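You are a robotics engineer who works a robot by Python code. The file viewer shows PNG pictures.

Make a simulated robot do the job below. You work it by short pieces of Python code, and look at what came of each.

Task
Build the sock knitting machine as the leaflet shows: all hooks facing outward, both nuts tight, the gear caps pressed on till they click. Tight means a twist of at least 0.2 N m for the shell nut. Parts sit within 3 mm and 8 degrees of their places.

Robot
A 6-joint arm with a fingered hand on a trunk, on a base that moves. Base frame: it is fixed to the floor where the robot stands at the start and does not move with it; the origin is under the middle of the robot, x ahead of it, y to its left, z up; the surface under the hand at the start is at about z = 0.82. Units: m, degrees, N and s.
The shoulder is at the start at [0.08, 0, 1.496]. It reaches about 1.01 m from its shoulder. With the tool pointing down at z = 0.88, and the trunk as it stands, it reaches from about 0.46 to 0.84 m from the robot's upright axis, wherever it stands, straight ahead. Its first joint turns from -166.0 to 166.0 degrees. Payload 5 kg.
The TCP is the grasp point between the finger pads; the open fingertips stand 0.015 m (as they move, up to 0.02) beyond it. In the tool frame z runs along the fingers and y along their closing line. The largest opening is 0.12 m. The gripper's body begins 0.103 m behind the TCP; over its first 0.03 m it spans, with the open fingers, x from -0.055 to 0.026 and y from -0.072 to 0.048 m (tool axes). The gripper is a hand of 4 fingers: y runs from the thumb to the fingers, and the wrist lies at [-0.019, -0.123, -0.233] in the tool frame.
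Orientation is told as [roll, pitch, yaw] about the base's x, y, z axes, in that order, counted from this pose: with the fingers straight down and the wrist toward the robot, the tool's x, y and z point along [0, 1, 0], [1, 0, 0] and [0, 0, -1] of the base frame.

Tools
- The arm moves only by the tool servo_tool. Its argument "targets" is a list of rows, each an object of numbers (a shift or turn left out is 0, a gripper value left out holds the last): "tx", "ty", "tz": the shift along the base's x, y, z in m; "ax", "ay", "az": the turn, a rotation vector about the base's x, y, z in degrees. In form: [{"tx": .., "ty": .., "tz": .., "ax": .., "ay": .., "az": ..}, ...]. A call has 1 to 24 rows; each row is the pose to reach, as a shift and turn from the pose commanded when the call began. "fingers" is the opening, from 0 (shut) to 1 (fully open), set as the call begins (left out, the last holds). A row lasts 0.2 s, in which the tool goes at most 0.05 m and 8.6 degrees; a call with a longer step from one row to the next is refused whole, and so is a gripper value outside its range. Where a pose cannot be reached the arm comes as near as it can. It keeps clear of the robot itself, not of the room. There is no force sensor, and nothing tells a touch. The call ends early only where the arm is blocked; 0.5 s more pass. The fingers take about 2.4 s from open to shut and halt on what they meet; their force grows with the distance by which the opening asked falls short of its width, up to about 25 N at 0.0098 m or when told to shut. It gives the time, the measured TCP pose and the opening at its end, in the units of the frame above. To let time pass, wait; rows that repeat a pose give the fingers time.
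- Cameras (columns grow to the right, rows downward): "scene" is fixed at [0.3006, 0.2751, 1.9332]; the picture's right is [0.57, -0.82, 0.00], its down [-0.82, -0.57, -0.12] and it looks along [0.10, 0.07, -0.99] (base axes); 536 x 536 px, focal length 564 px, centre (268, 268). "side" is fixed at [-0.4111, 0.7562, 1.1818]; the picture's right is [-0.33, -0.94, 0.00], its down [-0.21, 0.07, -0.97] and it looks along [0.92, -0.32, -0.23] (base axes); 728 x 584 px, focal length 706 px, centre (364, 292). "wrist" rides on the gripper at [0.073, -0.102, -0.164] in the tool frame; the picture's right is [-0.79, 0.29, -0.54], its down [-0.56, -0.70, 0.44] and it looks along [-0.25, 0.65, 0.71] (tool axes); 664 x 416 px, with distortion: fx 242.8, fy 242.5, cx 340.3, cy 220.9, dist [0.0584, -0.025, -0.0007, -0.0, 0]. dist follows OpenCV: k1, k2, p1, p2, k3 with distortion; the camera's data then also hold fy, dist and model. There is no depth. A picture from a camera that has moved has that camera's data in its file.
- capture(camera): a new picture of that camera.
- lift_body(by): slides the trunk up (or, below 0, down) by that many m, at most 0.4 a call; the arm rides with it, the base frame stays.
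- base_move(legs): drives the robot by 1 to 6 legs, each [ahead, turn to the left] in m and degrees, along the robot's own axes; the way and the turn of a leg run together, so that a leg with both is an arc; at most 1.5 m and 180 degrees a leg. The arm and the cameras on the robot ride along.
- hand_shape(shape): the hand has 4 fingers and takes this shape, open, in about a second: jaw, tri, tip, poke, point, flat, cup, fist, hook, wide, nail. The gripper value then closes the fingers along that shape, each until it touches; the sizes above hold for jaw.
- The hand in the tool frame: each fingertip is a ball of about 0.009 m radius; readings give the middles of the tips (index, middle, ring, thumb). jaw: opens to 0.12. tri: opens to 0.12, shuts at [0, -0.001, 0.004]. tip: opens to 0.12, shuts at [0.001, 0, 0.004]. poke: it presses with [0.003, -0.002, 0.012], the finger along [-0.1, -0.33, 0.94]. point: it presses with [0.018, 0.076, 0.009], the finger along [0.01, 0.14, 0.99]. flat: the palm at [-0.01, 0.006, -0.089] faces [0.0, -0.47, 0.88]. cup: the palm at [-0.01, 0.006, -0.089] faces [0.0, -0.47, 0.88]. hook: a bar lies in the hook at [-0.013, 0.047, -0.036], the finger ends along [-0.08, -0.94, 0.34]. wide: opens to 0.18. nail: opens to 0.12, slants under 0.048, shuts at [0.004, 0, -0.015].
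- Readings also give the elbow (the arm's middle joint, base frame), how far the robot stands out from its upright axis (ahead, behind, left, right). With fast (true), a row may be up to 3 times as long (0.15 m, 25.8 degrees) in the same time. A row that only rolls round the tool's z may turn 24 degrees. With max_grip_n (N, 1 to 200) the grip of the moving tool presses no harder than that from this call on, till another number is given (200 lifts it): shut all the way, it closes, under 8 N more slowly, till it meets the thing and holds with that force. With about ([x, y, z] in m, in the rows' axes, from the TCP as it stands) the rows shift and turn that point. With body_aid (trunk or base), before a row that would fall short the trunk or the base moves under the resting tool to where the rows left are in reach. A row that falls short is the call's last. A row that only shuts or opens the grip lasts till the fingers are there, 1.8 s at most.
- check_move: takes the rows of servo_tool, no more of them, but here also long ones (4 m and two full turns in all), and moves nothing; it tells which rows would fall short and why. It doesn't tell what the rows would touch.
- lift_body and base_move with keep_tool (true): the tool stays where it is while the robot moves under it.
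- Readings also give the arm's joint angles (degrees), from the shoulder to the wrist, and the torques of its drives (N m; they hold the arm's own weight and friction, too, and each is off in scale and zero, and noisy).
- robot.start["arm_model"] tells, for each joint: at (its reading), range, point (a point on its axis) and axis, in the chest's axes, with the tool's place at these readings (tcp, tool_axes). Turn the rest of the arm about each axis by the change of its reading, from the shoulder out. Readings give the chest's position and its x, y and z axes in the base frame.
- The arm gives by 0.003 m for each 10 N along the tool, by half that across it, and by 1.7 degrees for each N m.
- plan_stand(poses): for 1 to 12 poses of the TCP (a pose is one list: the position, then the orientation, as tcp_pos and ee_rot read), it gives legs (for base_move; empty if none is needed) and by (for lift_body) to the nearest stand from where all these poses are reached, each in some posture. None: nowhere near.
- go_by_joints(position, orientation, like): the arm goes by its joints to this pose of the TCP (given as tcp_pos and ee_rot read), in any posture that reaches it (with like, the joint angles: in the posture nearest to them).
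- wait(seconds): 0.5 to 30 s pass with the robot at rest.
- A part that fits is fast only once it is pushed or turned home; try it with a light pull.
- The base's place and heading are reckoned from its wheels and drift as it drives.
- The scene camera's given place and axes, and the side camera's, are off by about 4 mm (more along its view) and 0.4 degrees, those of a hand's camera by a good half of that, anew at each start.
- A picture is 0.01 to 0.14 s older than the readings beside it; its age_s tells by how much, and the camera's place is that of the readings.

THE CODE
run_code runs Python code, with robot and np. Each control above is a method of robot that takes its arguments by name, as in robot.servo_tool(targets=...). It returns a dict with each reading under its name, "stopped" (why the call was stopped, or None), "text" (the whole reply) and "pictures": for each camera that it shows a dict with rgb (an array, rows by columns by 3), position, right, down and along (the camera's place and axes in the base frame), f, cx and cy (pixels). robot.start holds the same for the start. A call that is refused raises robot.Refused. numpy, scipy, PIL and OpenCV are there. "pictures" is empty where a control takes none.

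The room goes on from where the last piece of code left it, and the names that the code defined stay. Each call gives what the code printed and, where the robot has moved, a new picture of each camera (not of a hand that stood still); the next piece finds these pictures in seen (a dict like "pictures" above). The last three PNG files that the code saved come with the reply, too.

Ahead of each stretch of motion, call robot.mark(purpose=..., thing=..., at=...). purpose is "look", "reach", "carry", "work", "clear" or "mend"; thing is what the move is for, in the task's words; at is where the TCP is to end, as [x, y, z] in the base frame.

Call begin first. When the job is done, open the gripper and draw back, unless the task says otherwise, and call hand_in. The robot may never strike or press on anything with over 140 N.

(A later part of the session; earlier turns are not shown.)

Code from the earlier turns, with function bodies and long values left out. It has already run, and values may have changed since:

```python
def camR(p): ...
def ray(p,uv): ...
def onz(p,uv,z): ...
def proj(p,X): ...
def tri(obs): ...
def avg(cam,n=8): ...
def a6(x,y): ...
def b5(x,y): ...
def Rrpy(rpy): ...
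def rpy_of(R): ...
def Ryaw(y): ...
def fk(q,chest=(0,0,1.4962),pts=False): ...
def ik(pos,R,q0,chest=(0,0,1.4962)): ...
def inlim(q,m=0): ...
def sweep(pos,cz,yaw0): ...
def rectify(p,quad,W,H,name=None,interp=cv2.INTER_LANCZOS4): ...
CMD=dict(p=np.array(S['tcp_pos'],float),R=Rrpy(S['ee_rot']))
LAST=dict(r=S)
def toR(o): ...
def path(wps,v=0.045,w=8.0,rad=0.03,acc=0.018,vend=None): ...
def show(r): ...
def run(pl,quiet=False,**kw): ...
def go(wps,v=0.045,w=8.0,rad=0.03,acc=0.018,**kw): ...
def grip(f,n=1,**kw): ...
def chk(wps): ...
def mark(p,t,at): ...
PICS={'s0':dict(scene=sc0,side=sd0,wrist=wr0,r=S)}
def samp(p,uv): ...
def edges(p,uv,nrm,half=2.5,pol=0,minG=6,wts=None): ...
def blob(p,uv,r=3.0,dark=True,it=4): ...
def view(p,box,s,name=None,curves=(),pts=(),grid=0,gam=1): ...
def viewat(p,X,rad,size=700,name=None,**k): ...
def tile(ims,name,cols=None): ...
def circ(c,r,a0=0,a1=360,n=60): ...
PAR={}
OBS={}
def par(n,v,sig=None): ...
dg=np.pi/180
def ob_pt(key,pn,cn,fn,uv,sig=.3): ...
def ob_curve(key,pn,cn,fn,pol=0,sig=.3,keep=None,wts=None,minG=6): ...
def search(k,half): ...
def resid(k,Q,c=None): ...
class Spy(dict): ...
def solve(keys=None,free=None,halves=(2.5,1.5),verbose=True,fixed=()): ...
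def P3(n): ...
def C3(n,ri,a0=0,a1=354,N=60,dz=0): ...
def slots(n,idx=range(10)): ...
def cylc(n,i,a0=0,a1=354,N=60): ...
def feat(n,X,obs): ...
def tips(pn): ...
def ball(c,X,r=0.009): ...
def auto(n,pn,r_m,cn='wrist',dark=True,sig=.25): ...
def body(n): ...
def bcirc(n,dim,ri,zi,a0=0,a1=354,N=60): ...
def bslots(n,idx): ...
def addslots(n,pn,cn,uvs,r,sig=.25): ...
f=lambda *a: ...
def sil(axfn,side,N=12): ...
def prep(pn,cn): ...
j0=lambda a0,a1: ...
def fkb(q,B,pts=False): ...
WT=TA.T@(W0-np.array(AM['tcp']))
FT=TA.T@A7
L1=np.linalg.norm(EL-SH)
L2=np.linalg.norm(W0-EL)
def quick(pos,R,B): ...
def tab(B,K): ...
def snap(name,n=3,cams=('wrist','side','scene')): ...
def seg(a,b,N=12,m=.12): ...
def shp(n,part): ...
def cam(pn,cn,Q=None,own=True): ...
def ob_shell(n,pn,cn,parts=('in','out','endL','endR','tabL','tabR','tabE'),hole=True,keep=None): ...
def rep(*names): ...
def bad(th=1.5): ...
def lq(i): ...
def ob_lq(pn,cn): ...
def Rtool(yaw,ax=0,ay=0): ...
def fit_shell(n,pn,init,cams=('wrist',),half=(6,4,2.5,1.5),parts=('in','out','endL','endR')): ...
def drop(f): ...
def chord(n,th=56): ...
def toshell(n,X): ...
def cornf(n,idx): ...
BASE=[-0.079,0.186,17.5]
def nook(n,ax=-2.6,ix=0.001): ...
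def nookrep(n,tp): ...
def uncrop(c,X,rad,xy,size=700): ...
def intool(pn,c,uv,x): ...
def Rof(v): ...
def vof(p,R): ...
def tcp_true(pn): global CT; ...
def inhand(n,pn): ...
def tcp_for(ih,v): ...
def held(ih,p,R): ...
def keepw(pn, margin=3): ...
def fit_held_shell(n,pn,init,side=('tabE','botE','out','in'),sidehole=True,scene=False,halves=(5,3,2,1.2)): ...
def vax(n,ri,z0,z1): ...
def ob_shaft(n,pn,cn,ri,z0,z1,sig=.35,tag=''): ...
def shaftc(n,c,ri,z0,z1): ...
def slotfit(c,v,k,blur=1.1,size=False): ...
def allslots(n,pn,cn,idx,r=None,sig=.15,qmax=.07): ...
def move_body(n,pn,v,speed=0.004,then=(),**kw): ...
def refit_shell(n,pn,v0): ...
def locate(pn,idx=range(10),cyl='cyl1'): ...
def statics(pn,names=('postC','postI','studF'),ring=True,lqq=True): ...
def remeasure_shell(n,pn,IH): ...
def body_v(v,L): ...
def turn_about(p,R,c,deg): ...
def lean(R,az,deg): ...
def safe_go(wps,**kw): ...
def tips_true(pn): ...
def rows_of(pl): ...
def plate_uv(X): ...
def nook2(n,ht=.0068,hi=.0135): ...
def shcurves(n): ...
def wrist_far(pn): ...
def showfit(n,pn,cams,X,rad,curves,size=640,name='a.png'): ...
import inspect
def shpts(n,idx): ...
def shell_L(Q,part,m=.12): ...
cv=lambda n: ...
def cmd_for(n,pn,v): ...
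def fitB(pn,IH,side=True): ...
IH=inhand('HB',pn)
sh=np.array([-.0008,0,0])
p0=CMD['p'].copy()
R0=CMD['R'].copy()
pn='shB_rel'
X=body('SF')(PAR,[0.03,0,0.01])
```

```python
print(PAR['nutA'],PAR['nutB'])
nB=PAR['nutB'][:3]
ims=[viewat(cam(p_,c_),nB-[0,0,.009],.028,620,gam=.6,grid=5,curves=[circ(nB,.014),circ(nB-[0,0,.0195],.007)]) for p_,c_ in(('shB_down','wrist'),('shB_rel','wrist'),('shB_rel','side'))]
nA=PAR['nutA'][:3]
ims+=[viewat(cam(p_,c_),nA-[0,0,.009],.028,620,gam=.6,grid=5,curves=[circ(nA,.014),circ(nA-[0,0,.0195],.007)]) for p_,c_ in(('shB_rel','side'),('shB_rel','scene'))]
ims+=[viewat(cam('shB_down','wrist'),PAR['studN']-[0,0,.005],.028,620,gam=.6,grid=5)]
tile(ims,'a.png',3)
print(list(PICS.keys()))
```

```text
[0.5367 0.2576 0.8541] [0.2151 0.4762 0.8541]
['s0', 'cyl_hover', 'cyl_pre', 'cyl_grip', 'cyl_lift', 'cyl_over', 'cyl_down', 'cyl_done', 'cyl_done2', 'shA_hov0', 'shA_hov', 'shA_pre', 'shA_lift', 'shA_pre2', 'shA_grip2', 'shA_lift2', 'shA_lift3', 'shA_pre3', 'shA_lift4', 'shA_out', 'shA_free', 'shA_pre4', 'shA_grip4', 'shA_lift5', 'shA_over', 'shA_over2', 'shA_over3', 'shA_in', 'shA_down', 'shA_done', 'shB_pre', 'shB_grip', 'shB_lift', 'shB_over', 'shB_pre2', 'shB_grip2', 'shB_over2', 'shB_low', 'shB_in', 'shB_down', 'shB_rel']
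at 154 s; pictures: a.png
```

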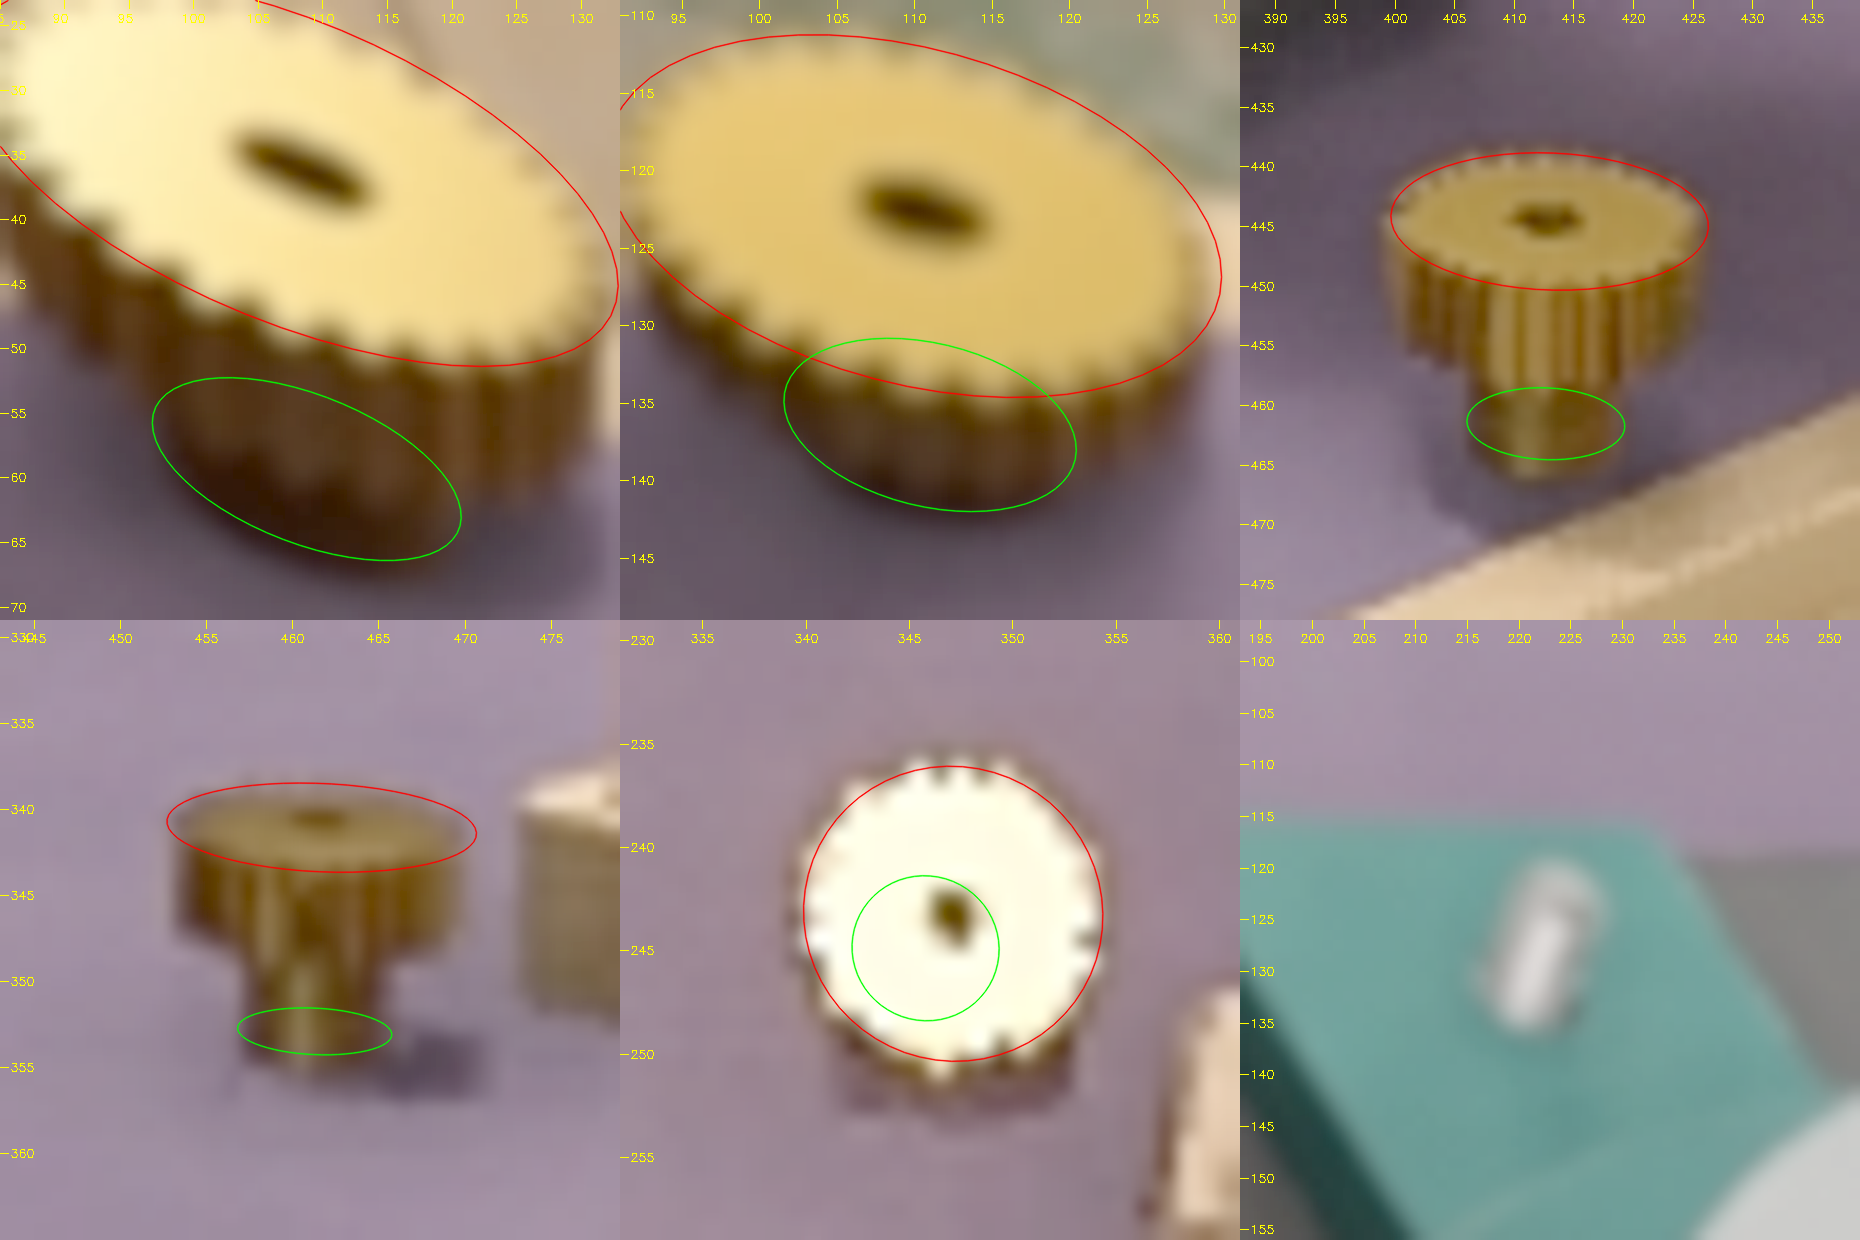

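```python
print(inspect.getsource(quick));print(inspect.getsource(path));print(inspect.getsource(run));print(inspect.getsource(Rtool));print(BASE)
for nm in('studN','studF'):
    for ch in(1.41,1.45,1.5,1.55):
        s=''
        for yw in range(-130,200,15):
            q=quick(np.r_[PAR[nm][:2],.879],Ryaw(yw),list(BASE)+[ch]);s+=' %d:%s'%(yw,np.round(q,2) if np.ndim(q) else q)
        print(nm,ch,s)
```

```text
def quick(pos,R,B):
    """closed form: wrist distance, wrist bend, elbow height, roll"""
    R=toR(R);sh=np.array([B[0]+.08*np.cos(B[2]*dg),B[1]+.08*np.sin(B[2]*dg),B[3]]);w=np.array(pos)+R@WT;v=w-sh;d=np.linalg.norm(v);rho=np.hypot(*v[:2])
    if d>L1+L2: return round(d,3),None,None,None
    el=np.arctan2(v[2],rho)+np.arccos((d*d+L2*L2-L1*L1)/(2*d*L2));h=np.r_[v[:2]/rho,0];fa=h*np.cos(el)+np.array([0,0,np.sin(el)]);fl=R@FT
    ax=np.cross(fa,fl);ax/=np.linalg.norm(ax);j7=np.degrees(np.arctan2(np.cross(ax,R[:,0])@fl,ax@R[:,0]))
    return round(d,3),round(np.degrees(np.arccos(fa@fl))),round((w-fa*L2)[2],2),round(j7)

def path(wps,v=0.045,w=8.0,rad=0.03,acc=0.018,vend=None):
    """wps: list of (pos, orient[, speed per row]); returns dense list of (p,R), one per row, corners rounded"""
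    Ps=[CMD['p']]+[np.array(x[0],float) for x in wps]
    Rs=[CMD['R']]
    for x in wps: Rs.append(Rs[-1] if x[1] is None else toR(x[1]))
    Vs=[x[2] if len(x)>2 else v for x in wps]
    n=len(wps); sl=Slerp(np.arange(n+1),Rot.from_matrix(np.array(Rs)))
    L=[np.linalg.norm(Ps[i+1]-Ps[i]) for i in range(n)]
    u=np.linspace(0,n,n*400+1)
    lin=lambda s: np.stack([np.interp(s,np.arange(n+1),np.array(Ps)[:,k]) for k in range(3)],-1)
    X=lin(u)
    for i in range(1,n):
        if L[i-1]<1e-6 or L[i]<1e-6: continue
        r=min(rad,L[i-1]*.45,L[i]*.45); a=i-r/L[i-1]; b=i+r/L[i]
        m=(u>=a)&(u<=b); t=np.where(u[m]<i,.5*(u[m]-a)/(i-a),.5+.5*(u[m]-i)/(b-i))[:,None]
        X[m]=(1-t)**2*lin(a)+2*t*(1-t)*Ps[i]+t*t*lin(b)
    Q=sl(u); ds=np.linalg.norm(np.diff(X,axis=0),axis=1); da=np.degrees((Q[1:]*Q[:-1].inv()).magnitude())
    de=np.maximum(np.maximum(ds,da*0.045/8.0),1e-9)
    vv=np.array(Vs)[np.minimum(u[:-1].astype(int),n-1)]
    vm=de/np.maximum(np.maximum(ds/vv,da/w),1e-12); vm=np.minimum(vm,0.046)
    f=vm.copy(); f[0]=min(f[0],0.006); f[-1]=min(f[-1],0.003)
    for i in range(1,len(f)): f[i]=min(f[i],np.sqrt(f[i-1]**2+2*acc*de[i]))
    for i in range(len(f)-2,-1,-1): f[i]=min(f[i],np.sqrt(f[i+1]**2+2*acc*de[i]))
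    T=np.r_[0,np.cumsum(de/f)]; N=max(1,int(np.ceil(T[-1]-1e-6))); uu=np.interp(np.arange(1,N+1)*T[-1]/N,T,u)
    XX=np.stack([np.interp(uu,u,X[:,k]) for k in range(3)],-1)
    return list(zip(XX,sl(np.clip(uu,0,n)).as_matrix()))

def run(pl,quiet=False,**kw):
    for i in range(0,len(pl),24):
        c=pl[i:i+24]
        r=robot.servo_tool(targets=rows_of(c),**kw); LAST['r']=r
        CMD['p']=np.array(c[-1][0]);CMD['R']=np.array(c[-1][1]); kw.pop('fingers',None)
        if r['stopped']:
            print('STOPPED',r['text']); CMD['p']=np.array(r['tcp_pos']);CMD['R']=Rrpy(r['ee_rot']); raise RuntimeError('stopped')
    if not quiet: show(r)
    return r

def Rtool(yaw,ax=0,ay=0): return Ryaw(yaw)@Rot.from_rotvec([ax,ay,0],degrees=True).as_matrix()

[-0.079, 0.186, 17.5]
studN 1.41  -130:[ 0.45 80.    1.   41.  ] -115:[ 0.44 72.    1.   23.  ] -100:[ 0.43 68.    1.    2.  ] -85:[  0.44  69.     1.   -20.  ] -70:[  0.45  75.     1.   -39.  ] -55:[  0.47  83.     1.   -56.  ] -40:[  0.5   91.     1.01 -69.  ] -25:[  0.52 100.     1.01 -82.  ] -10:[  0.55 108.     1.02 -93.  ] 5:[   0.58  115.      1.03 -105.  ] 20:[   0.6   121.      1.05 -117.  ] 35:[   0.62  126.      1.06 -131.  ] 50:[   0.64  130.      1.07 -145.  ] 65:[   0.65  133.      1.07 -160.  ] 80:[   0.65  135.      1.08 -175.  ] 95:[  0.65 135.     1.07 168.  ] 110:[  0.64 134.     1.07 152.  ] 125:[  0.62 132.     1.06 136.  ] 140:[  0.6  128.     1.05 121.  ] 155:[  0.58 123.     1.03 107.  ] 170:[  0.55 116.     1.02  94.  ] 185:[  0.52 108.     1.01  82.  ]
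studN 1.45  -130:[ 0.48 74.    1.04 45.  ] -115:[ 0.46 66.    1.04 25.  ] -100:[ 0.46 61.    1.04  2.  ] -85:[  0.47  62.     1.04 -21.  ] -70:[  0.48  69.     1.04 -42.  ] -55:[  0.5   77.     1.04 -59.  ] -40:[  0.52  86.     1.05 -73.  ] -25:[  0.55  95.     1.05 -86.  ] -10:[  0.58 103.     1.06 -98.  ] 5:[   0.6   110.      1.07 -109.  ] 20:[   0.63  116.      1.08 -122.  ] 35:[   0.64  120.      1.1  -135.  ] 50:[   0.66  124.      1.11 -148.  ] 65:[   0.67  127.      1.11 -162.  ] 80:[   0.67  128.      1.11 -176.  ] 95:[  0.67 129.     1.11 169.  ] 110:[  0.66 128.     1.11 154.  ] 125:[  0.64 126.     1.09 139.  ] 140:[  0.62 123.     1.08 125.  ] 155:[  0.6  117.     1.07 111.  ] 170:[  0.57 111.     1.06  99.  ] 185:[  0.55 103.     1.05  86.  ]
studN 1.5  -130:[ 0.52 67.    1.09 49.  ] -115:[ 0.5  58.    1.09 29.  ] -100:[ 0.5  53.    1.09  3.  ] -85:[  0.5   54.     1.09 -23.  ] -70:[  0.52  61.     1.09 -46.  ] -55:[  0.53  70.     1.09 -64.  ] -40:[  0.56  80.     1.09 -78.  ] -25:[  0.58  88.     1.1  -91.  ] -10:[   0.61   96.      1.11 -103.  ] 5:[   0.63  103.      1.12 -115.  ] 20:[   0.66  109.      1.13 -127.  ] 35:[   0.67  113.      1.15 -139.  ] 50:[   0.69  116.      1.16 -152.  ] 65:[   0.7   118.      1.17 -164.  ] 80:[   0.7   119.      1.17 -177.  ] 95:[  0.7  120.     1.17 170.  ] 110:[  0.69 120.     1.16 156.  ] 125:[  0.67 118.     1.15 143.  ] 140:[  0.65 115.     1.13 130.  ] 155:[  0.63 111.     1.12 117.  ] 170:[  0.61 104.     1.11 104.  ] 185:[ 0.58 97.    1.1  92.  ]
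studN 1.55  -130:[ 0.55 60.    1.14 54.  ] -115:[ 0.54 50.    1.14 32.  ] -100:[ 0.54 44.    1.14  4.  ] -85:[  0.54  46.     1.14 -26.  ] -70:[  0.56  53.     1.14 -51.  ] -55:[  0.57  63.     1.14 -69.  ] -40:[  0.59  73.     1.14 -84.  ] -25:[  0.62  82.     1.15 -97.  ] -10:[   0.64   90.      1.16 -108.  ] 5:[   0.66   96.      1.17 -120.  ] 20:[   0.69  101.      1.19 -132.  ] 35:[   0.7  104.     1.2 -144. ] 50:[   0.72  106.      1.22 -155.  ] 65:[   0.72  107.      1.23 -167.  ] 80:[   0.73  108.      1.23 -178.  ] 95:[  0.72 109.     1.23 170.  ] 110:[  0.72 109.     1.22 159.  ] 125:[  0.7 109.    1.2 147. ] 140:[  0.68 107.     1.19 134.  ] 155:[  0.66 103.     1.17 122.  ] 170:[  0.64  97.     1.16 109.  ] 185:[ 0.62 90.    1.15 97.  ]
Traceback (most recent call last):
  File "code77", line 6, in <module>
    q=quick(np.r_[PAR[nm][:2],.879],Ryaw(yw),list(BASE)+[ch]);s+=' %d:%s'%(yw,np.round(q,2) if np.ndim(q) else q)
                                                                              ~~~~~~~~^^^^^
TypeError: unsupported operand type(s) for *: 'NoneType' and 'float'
at 154 s; pictures: none, as the robot has not moved
```

```python
print(quick(CMD['p'],CMD['R'],list(BASE)+[1.407]),L1,L2,WT,FT)
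print(robot.start['arm_model'])
for nm in('studN','studF'):
    for ch in(1.36,1.41,1.45,1.5,1.55):
        s=''
        for yw in range(-130,200,20):
            q=quick(np.r_[PAR[nm][:2],.879],Ryaw(yw),list(BASE)+[ch]);s+=' %d:%.2f/%s/%s'%(yw,q[0],q[1],q[3])
        print(nm,ch,s)
for yw in(150,90):
    print(robot.check_move(targets=rows_of([(np.r_[PAR['studN'][:2],.879],Ryaw(yw))]))['text'])
```

```text
(np.float64(0.675), 109, np.float64(1.13), -103) 0.4089271573275612 0.3421097338574276 [-0.0194 -0.1229 -0.233 ] [0.     0.6018 0.7987]
{'at': [-65.83, 19.33, 0.0, 108.89, -35.14, -107.49, 48.72], 'range': [[-164.0, 164.0], [-66.0, 124.0], [0.0, 0.0], [2.0, 147.0], [-164.0, 164.0], [-115.0, 115.0], [-172.0, 172.0]], 'point': [[0.0799, -0.0002, 0.1051], [0.0799, -0.0002, 0.0001], [0.0965, 0.0367, -0.1152], [0.1501, 0.1561, -0.3712], [0.1949, 0.2559, -0.3343], [0.2692, 0.4216, -0.1913], [0.3113, 0.4216, -0.2472]], 'axis': [[0.0001, 0.0001, -1.0], [0.9123, -0.4095, 0.0], [0.0, 0.0, 0.0], [0.9123, -0.4095, 0.0], [0.3216, 0.7166, 0.6189], [0.6003, -0.6598, 0.4521], [0.6018, 0.0003, -0.7987]], 'slides': [False, False, False, False, False, False, False], 'tcp': [0.3921, 0.4411, -0.4243], 'tool_axes': [[-0.0001, 1.0, 0.0003], [1.0, 0.0001, 0.0], [0.0, 0.0003, -1.0]]}
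studN 1.36  -130:0.42/88/37 -110:0.40/79/14 -90:0.40/77/-12 -70:0.42/83/-36 -50:0.45/93/-56 -30:0.49/103/-72 -10:0.53/113/-88 10:0.56/123/-103 30:0.60/130/-121 50:0.62/137/-140 70:0.63/141/-162 90:0.63/143/173 110:0.62/142/149 130:0.59/137/126 150:0.56/131/106 170:0.53/122/88 190:0.49/111/72
studN 1.41  -130:0.45/80/41 -110:0.43/70/16 -90:0.43/68/-13 -70:0.45/75/-39 -50:0.48/86/-60 -30:0.52/97/-78 -10:0.55/108/-93 10:0.59/117/-109 30:0.62/124/-126 50:0.64/130/-145 70:0.65/134/-165 90:0.65/135/174 110:0.64/134/152 130:0.62/131/131 150:0.59/125/112 170:0.55/116/94 190:0.51/105/78
studN 1.45  -130:0.48/74/45 -110:0.46/64/18 -90:0.46/61/-14 -70:0.48/69/-42 -50:0.51/80/-64 -30:0.54/92/-82 -10:0.58/103/-98 10:0.61/112/-113 30:0.64/119/-130 50:0.66/124/-148 70:0.67/127/-167 90:0.67/129/174 110:0.66/128/154 130:0.64/125/134 150:0.61/119/116 170:0.57/111/99 190:0.54/100/82
studN 1.5  -130:0.52/67/49 -110:0.50/55/21 -90:0.50/53/-15 -70:0.52/61/-46 -50:0.54/73/-69 -30:0.57/86/-87 -10:0.61/96/-103 10:0.64/105/-119 30:0.67/112/-135 50:0.69/116/-152 70:0.70/118/-169 90:0.70/120/174 110:0.69/120/156 130:0.67/117/138 150:0.64/112/121 170:0.61/104/104 190:0.57/94/88
studN 1.55  -130:0.55/60/54 -110:0.54/47/24 -90:0.54/45/-16 -70:0.56/53/-51 -50:0.58/66/-74 -30:0.61/79/-92 -10:0.64/90/-108 10:0.67/98/-124 30:0.70/103/-140 50:0.72/106/-155 70:0.73/107/-171 90:0.73/109/174 110:0.72/109/159 130:0.70/108/142 150:0.67/105/126 170:0.64/97/109 190:0.61/87/93
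studF 1.36  -130:0.57/76/30 -110:0.56/71/6 -90:0.56/71/-19 -70:0.59/76/-43 -50:0.62/83/-64 -30:0.67/91/-83 -10:0.71/98/-103 10:0.75/98/-126 30:0.78/None/None 50:0.80/None/None 70:0.81/None/None 90:0.80/None/None 110:0.78/None/None 130:0.76/None/None 150:0.72/107/112 170:0.68/102/91 190:0.64/94/71
studF 1.41  -130:0.59/69/33 -110:0.58/63/7 -90:0.59/63/-21 -70:0.61/69/-46 -50:0.64/77/-68 -30:0.69/85/-88 -10:0.73/91/-109 10:0.77/None/None 30:0.80/None/None 50:0.81/None/None 70:0.82/None/None 90:0.82/None/None 110:0.80/None/None 130:0.78/None/None 150:0.74/99/118 170:0.70/96/96 190:0.66/88/76
studF 1.45  -130:0.61/63/36 -110:0.60/57/8 -90:0.61/57/-22 -70:0.63/63/-49 -50:0.66/72/-72 -30:0.70/80/-93 -10:0.74/83/-116 10:0.78/None/None 30:0.81/None/None 50:0.83/None/None 70:0.84/None/None 90:0.83/None/None 110:0.82/None/None 130:0.79/None/None 150:0.76/None/None 170:0.72/90/101 190:0.68/83/81
studF 1.5  -130:0.64/56/41 -110:0.63/48/10 -90:0.64/49/-24 -70:0.66/56/-54 -50:0.69/65/-78 -30:0.73/72/-100 -10:0.77/None/None 10:0.81/None/None 30:0.83/None/None 50:0.85/None/None 70:0.86/None/None 90:0.86/None/None 110:0.84/None/None 130:0.81/None/None 150:0.78/None/None 170:0.74/81/109 190:0.70/76/87
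studF 1.55  -130:0.68/48/46 -110:0.67/40/12 -90:0.67/40/-27 -70:0.69/47/-60 -50:0.72/57/-86 -30:0.76/None/None -10:0.80/None/None 10:0.83/None/None 30:0.86/None/None 50:0.88/None/None 70:0.88/None/None 90:0.88/None/None 110:0.86/None/None 130:0.84/None/None 150:0.81/None/None 170:0.77/None/None 190:0.73/67/95
would fall short: row 1 (row 1: joint 5 at its end (1 is at the shoulder); short by 0.161 m and 145.0 degrees; the last pose is in reach with the trunk moved by 0.15 m; with body_aid the robot looks for a place from which the rows are in reach)
fingertips at the last pose, as now bent (base frame): [[0.305, 0.5, 0.877], [0.266, 0.555, 0.935], [0.244, 0.55, 0.945], [0.248, 0.607, 0.872]]
would fall short: row 1 (row 1: joint 5 at its end (1 is at the shoulder); short by 0.157 m and 85.0 degrees; no clear posture reaches the last pose from here; it does with the base 0.45 m ahead and 0.0 to the left and the trunk moved by 0.15; with body_aid the robot looks for a place from which the rows are in reach)
fingertips at the last pose, as now bent (base frame): [[0.245, 0.502, 0.877], [0.273, 0.563, 0.935], [0.258, 0.579, 0.945], [0.308, 0.605, 0.872]]
at 154 s; pictures: scene, wrist, side
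```

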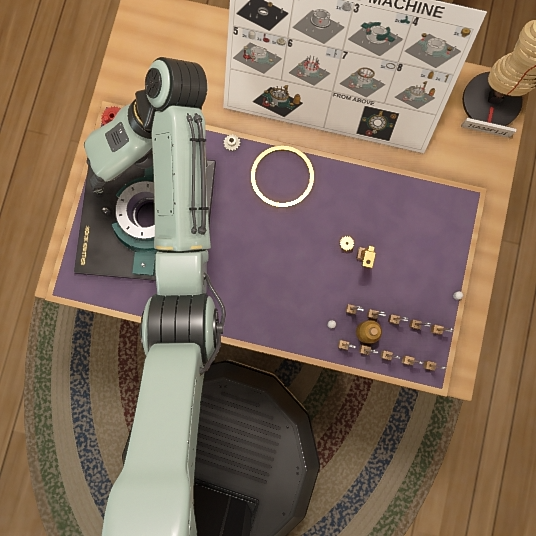

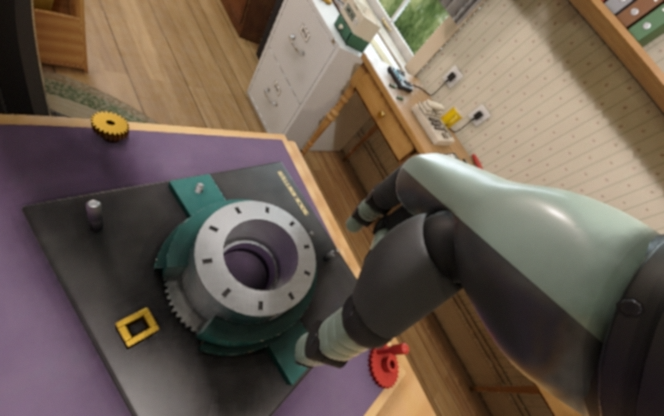

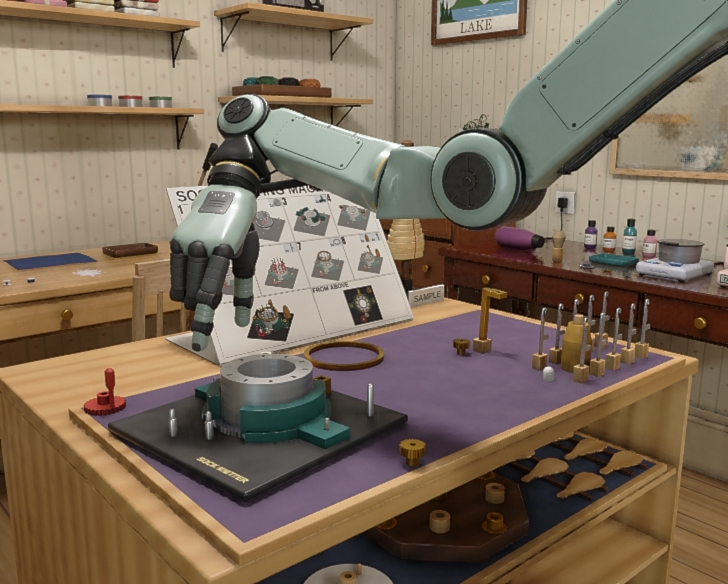

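```python
R0=np.array([[0,1,0],[1,0,0],[0,0,-1.]])
import types
used=set()
def _names(co):
    s=set(co.co_names)
    for k in co.co_consts:
        if isinstance(k,types.CodeType): s|=_names(k)
    return s
for k,f in list(globals().items()):
    if isinstance(f,types.FunctionType) and f.__globals__ is globals(): used|=_names(f.__code__)
for o in OBS.values(): used|=_names(o['fn'].__code__)
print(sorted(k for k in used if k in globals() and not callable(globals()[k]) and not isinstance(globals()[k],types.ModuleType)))
print(rpy_of(CMD['R']),quick(CMD['p'],CMD['R'],list(BASE)+[1.407]))
for nm in('studN','studF'):
    for ch in(1.36,1.41,1.45,1.5,1.55):
        s=''
        for yw in range(-130,200,20):
            q=quick(np.r_[PAR[nm][:2],.879],Ryaw(yw),list(BASE)+[ch]);s+=' %d:%.2f/%s/%s'%(yw,q[0],q[1],q[3])
        print(nm,ch,s)
```

```text
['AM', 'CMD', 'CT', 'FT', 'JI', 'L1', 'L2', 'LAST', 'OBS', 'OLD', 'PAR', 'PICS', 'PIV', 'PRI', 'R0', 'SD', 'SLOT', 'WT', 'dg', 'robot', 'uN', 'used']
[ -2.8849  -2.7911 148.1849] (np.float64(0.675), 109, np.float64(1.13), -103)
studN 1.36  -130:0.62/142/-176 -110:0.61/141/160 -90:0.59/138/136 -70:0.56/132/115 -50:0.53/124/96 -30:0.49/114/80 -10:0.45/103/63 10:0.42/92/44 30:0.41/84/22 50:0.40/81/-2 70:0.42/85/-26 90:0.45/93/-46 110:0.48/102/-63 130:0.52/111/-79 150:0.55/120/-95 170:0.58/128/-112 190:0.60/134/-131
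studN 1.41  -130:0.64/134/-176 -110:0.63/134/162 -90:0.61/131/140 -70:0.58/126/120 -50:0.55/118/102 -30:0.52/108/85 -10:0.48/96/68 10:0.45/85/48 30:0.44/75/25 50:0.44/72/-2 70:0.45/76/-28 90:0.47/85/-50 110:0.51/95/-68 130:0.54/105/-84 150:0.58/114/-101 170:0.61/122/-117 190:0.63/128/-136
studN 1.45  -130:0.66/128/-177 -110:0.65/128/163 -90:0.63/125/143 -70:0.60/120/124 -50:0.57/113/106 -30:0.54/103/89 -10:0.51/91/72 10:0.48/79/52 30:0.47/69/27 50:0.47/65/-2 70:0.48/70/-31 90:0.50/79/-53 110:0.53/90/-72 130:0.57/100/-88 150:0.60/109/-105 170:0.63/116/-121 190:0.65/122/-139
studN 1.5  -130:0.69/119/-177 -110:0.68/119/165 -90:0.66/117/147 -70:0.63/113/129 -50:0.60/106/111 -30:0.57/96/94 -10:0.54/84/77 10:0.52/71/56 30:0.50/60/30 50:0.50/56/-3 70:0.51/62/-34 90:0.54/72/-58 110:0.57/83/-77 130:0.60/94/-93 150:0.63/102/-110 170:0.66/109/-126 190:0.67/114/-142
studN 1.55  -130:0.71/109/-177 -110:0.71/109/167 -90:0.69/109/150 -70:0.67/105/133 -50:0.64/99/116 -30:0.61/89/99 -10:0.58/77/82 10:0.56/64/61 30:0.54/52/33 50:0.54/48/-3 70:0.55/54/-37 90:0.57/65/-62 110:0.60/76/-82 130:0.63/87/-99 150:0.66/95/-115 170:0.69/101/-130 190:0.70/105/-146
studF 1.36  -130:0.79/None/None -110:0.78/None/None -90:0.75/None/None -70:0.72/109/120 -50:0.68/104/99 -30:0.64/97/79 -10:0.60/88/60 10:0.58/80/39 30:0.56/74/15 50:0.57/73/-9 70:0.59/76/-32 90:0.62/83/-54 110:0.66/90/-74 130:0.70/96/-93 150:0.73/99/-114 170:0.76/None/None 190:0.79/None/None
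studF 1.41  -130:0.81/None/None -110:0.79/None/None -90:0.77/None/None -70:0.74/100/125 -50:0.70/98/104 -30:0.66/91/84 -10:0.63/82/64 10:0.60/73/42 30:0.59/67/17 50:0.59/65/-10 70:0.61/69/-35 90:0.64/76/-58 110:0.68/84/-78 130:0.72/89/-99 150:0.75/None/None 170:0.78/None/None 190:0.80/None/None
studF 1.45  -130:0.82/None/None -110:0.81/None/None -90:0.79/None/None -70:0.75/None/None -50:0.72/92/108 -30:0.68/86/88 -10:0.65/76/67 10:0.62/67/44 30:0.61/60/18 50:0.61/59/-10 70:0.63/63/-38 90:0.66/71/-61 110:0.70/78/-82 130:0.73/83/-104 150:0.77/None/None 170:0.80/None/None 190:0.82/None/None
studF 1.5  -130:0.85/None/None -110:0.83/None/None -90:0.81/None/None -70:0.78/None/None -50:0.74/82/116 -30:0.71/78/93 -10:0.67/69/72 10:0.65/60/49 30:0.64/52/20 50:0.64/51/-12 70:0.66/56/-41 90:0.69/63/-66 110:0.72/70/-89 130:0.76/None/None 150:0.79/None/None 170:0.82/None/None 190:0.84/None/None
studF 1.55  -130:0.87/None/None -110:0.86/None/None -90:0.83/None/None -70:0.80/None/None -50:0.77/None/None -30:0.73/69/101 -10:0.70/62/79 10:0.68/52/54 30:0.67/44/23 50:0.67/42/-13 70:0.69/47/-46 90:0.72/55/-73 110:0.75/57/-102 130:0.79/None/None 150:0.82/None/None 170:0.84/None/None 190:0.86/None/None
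at 154 s; pictures: none, as the robot has not moved
```

```python
nB=PAR['nutB'][:3].copy()
B_=lambda: list(BASE)+[LAST['r']['chest']['position'][2] if isinstance(LAST['r'].get('chest'),dict) else 1.407]
for yw in(100,110,120,130): print(yw,quick(nB+[0,0,.03],Ryaw(yw),B_()),quick(nB,Ryaw(yw),B_()),quick([.276,.553,.90],Ryaw(yw),B_()))
mark('reach','near nut',nB+[0,0,.001])
r=safe_go([([.335,.59,.95],122),([.245,.505,.93],112),(nB+[0,0,.024],112,.02)],fingers=.36,rad=.04)
snap('nB_hov');pn='nB_hov'
print(np.round(LAST['r']['fingertips'],4))
```

```text
100 (np.float64(0.416), 95, np.float64(1.0), -62) (np.float64(0.437), 90, np.float64(1.0), -65) (np.float64(0.477), 94, np.float64(1.0), -57)
110 (np.float64(0.431), 101, np.float64(1.0), -70) (np.float64(0.452), 96, np.float64(1.0), -73) (np.float64(0.495), 99, np.float64(1.01), -66)
120 (np.float64(0.448), 106, np.float64(1.0), -78) (np.float64(0.468), 102, np.float64(1.0), -81) (np.float64(0.513), 103, np.float64(1.01), -74)
130 (np.float64(0.464), 111, np.float64(1.0), -85) (np.float64(0.483), 107, np.float64(1.0), -88) (np.float64(0.531), 108, np.float64(1.02), -82)
t 157.1 tcp [0.2151, 0.4763, 0.8787] [-0.1, -0.1, 112.0] err mm [0.  0.1 0.6] deg [ 0.13 -0.06 -0.  ] w 0.0437 stop None
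   q [-12.1, -5.5, 0.0, 120.8, 38.3, -105.6, -68.6] tq [-1.13, 8.36, 0.8, 9.6, 1.19, 0.26, 0.18] chest [-0.0798, 0.1873, 1.4073]
[[ 0.0001  0.0301  0.0043]
 [-0.0107 -0.0056 -0.0565]
 [-0.0324 -0.009  -0.066 ]
 [ 0.0004 -0.0327  0.0028]]
at 157 s; pictures: scene, wrist, side
```

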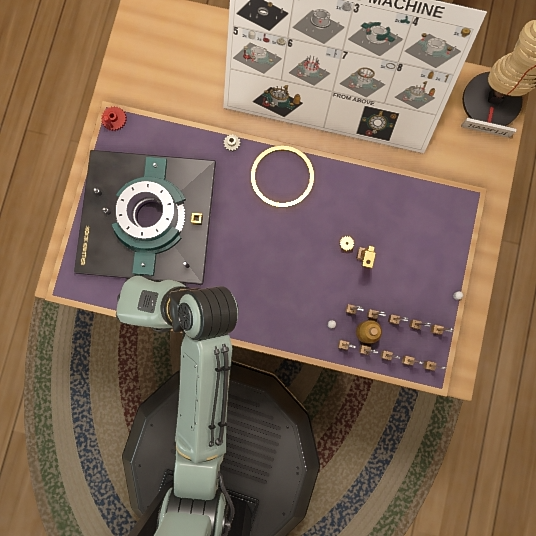

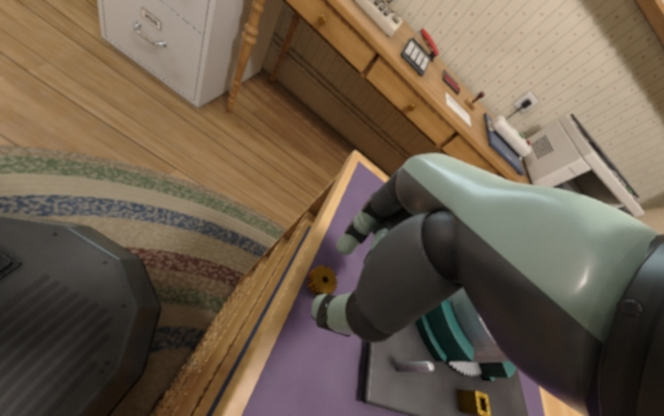

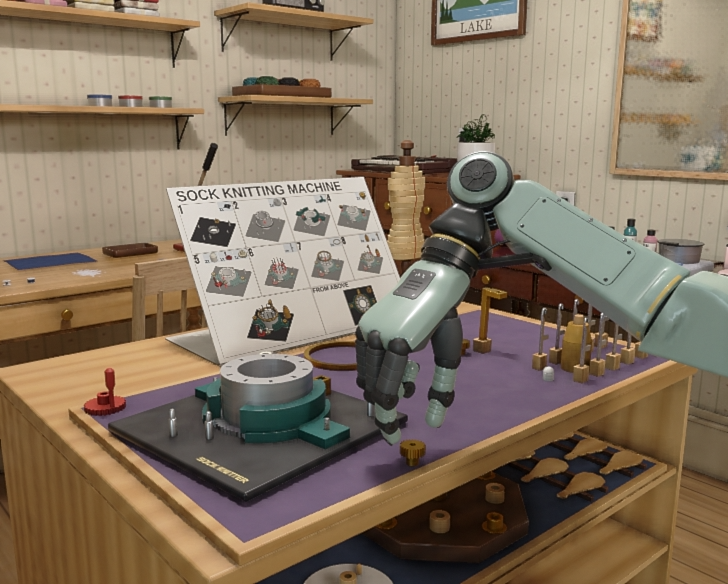

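```python
print(auto('nutB',pn,.003),auto('pin',pn,.0025,dark=False,sig=.5))
solve(lambda k:k[1]==pn and k[2]=='wrist',free=['w_'+pn],halves=(0,),verbose=1)
p,R=tcp_true(pn);print('true-cmd',(p-CMD['p'])*1e3)
T=tips_true(pn);print((T[[0,3]]-nB)@R*1e3)
cs=lambda c:[circ(nB,.0135),ball(c,T[0],.009),ball(c,T[3],.009),circ(nB,.003)]
tile([viewat(cam(pn,c_),nB+[0,0,.012],.05,900,gam=.6,curves=cs(cam(pn,c_))) for c_ in('wrist','side')],'a.png')
```

```text
[-0.03 -1.38] [-1.74 -1.94]
w_nB_hov [ 0.1   0.75 -0.75] [-0.066  0.012 -0.018] sd [0.4 0.4 0.6] [0.09 0.09 0.09]
rms {'pin nB_hov wrist': (0.77, 2)}
true-cmd [-0.1345 -0.9815  0.5702]
[[  0.5677  29.2697 -20.2717]
 [  0.8677 -33.5303 -21.7717]]
at 157 s; pictures: a.png
```

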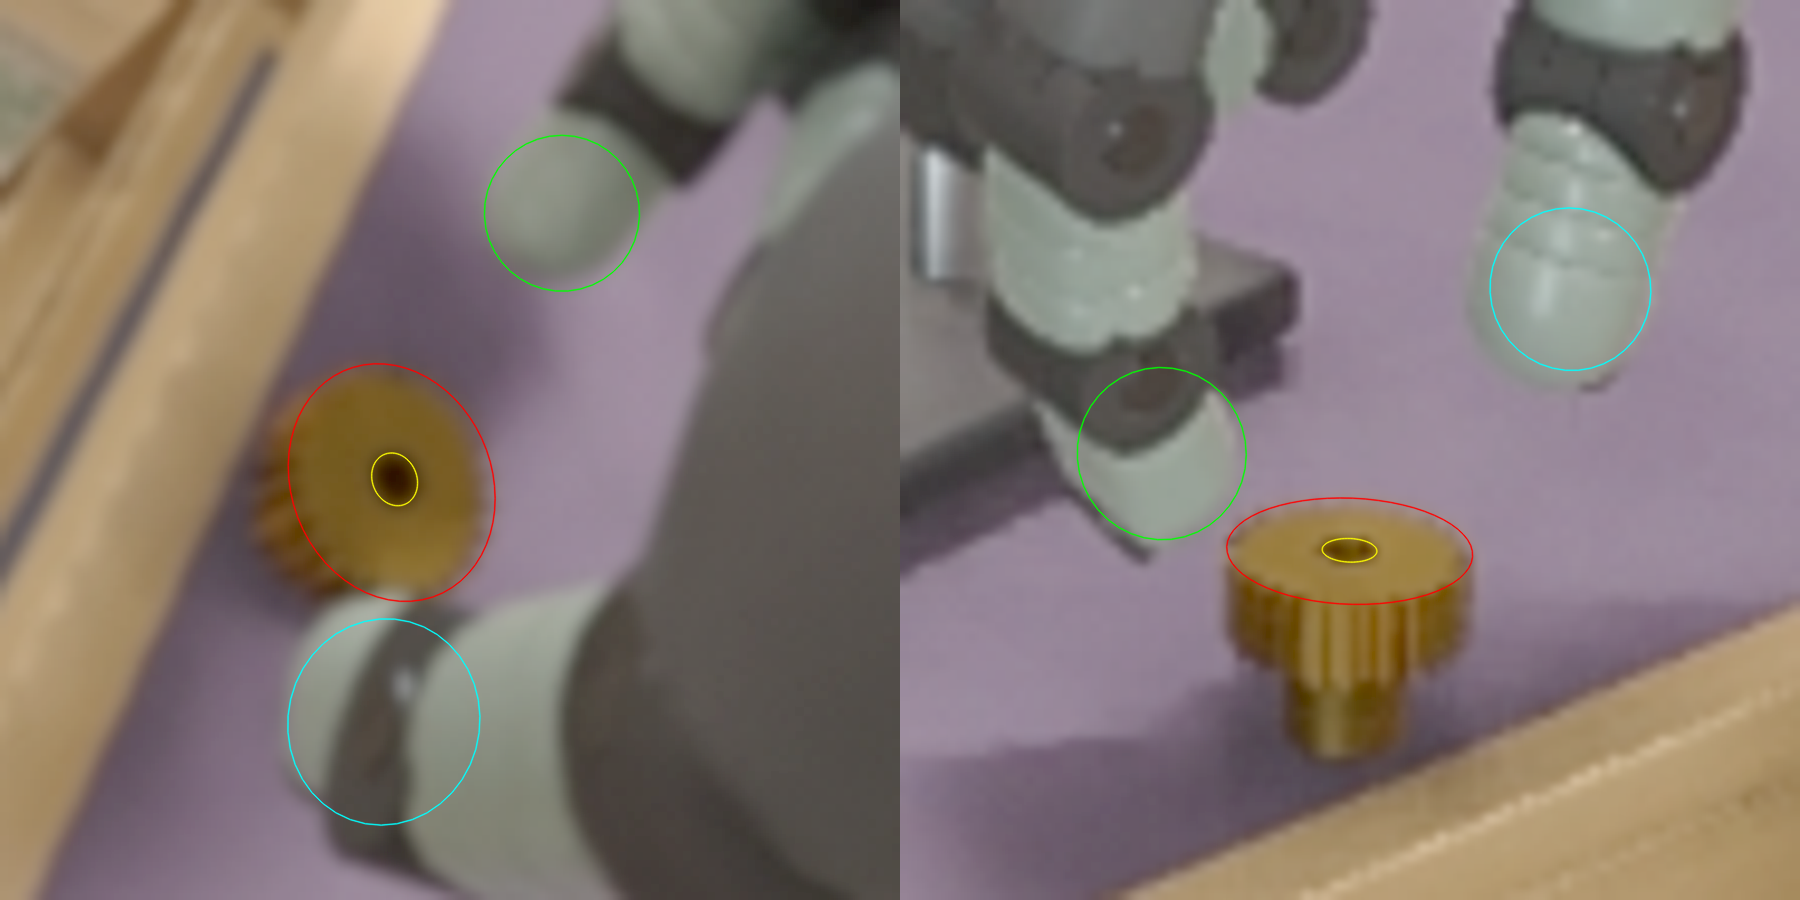

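```python
Rc=CMD['R'].copy();pg=CMD['p']+Rc@[-.0011,0,0]+[0,0,-.0245]
mark('reach','near nut',pg)
go([(pg,None,.012)],acc=.008,fingers=.30)
snap('nB_pre',2,('wrist','side'))
grip(0,max_grip_n=10)
print(np.round(LAST['r']['fingertips'],4))
snap('nB_grip',2,('wrist','side'))
ims=[]
for pn in('nB_pre','nB_grip'):
    prep(pn,'wrist');ims+=[viewat(cam(pn,c_),nB+[0,0,0],.04,700,gam=.6,curves=[circ(nB,.0135),circ(nB,.003)]) for c_ in('wrist','side')]
tile(ims,'a.png',2)
```

```text
t 158.1 tcp [0.2161, 0.4767, 0.8528] [0.0, -0.1, 112.0] err mm [-0.   0.1 -0.8] deg [0.09 0.04 0.  ] w 0.0357 stop None
   q [-12.0, -6.3, 0.0, 117.1, 37.6, -102.2, -71.5] tq [-0.52, 7.96, 1.01, 9.53, 1.21, 0.36, 0.13] chest [-0.0796, 0.1873, 1.4073]
t 159.2 tcp [0.2162, 0.4767, 0.8528] [0.0, -0.1, 112.0] err mm [ 0.1  0.1 -0.8] deg [0.09 0.04 0.  ] w 0.022 stop None
   q [-12.0, -6.3, 0.0, 117.1, 37.6, -102.2, -71.5] tq [-0.31, 8.26, 0.92, 9.93, 1.36, 0.33, 0.12] chest [-0.0795, 0.1874, 1.4073]
[[ 0.0021  0.02    0.0049]
 [-0.0113 -0.0036 -0.0582]
 [-0.0341 -0.0079 -0.0681]
 [-0.0004 -0.0203  0.0025]]
at 159 s; pictures: scene, wrist, side, a.png
```

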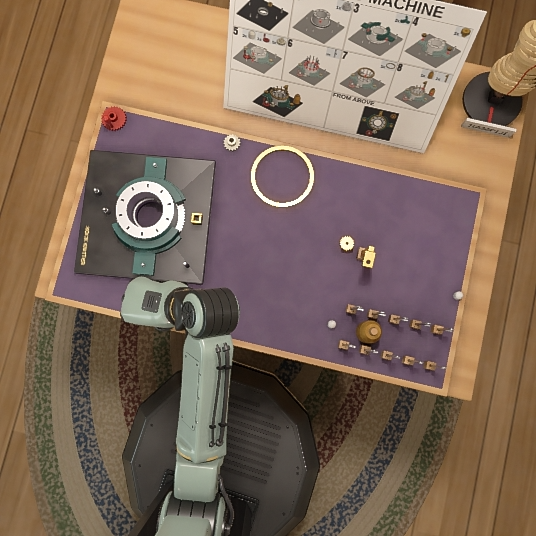

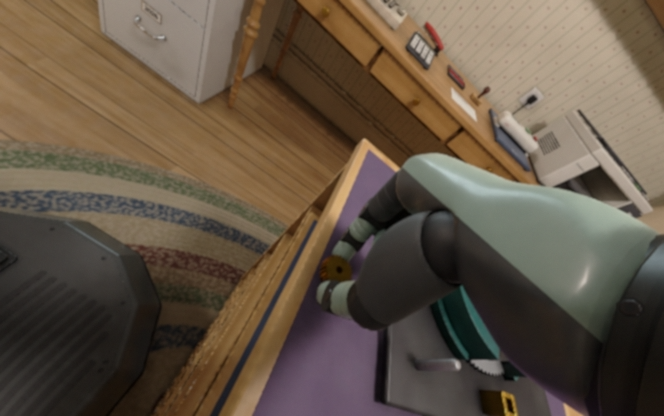

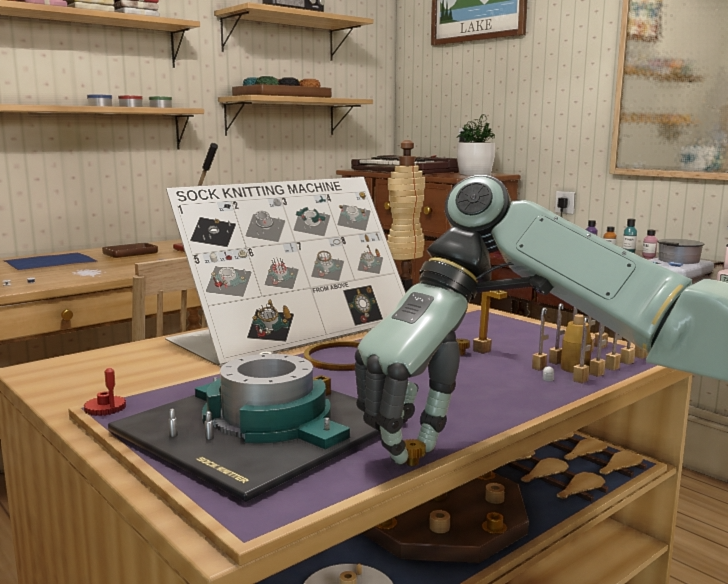

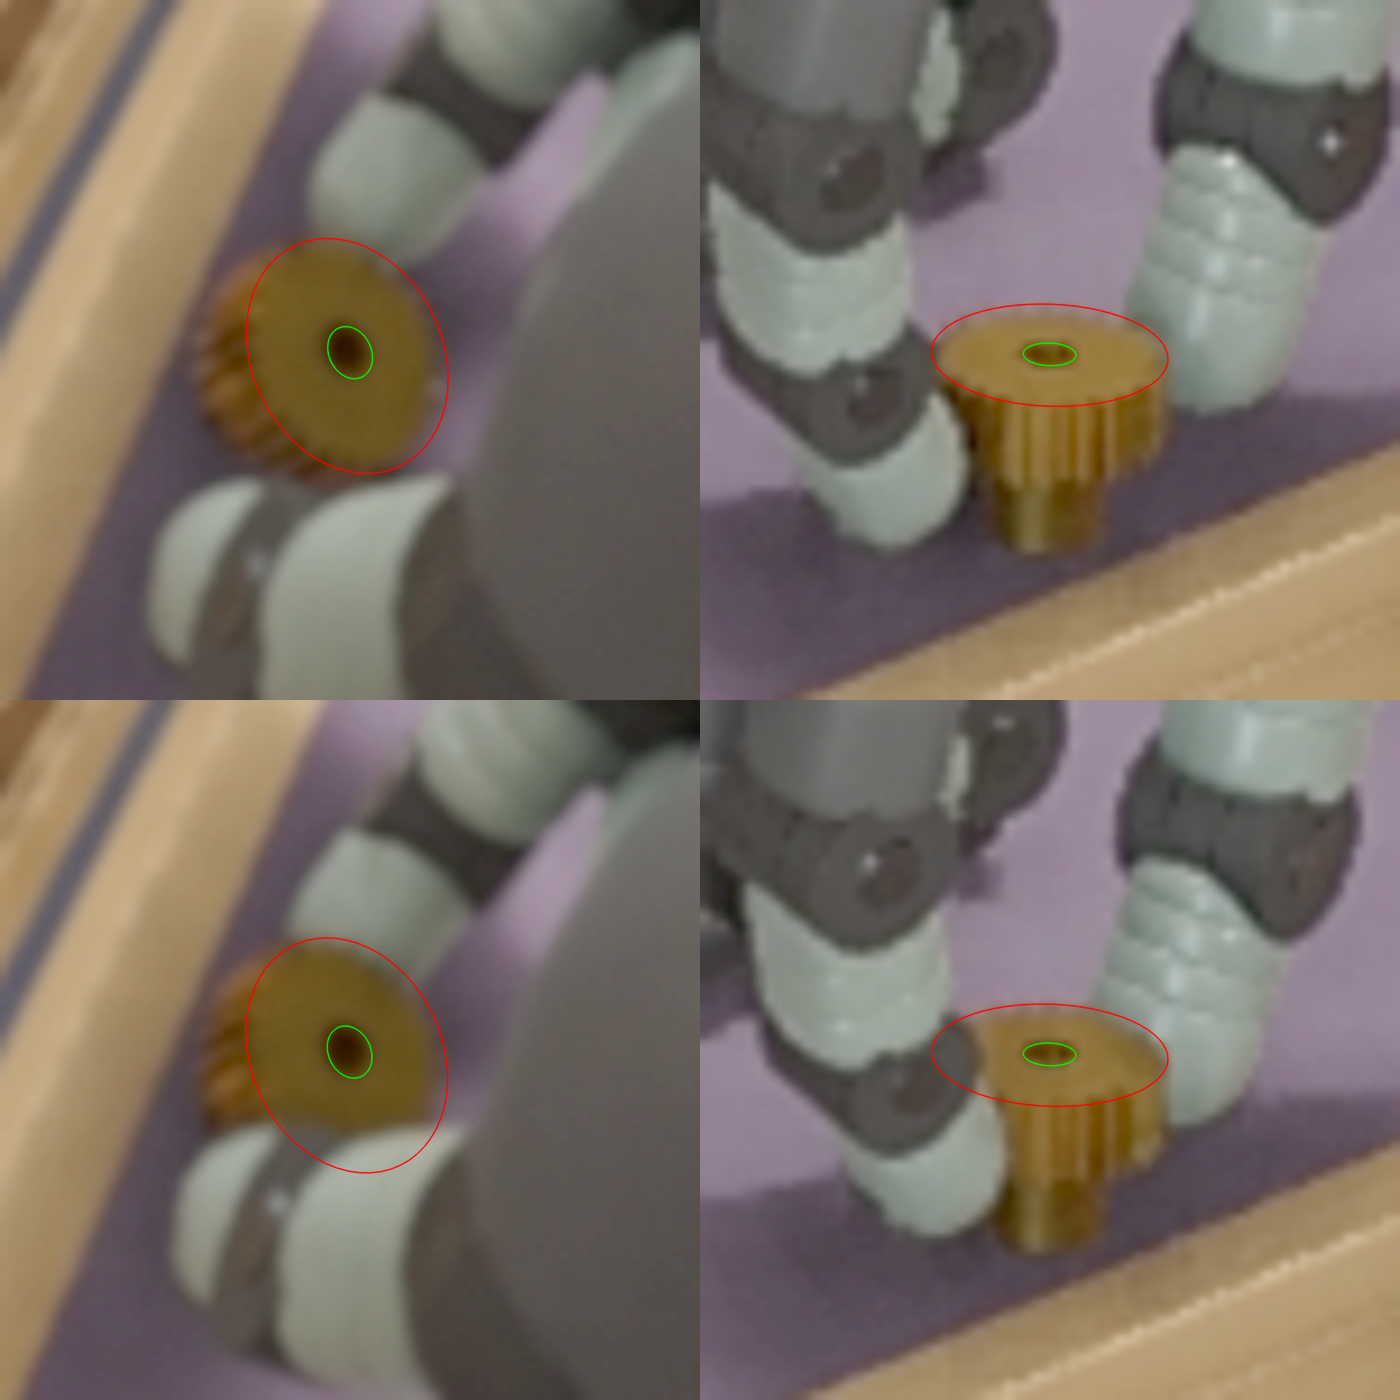

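```python
pn='nB_grip';print(auto('nutB',pn,.003));solve(lambda k:k[1]==pn and k[2]=='wrist',free=['w_'+pn],halves=(0,),verbose=0)
p,R=tcp_true(pn);ihN=(nB-p)@R;print(ihN*1e3,(p-CMD['p'])*1e3)
OBSuv=OBS[('nutB',pn,'wrist')]['uv'];print(OBSuv)
sN=PAR['studN'].copy();Rn=Ryaw(136)
ph=sN+[0,0,.0035+.0218]-Rn@ihN
print(ph,quick(ph,Rn,B_()))
mark('carry','near nut',ph-[0,0,.016])
pc=CMD['p'].copy()
r=safe_go([(pc+[0,0,.02],None,.015),(pc*.6+ph*.4+[0,0,.034],122,.03),(ph+[0,0,.004],136,.025),(ph,136,.008)],rad=.015,acc=.01)
snap('nB_over');pn='nB_over';prep(pn,'wrist')
print(np.round(LAST['r']['fingertips'],4))
p,R=tcp_true(pn);top=p+R@ihN
tile([viewat(cam(pn,c_),sN+[0,0,.01],.04,900,gam=.6,curves=[circ(top,.0135),circ(top,.003),circ(sN,.003),circ(top-[0,0,.0218],.007)]) for c_ in('wrist','side')],'a.png')
```

```text
[-0.56 -0.41]
[ 0.7487  1.6684 -0.8842] [ 0.2974 -1.6792 -0.3861]
[[339.4149 269.8445]]
[0.2778 0.5523 0.8934] (np.float64(0.546), 110, np.float64(1.02), -88)
t 161.3 tcp [0.2786, 0.5529, 0.8933] [0.3, -0.1, 136.0] err mm [ 0.8  0.6 -0.1] deg [-0.15  0.28  0.  ] w 0.0207 stop None
   q [-17.7, 15.0, 0.0, 98.4, 40.8, -115.0, -83.5] tq [-0.7, 16.43, 1.03, 9.72, 1.18, 0.06, 0.17] chest [-0.0795, 0.1874, 1.4073]
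[[ 0.0021  0.02    0.0049]
 [-0.0108 -0.0033 -0.0699]
 [-0.0327 -0.0065 -0.0783]
 [ 0.0002 -0.0194  0.0029]]
at 161 s; pictures: scene, wrist, side, a.png
```

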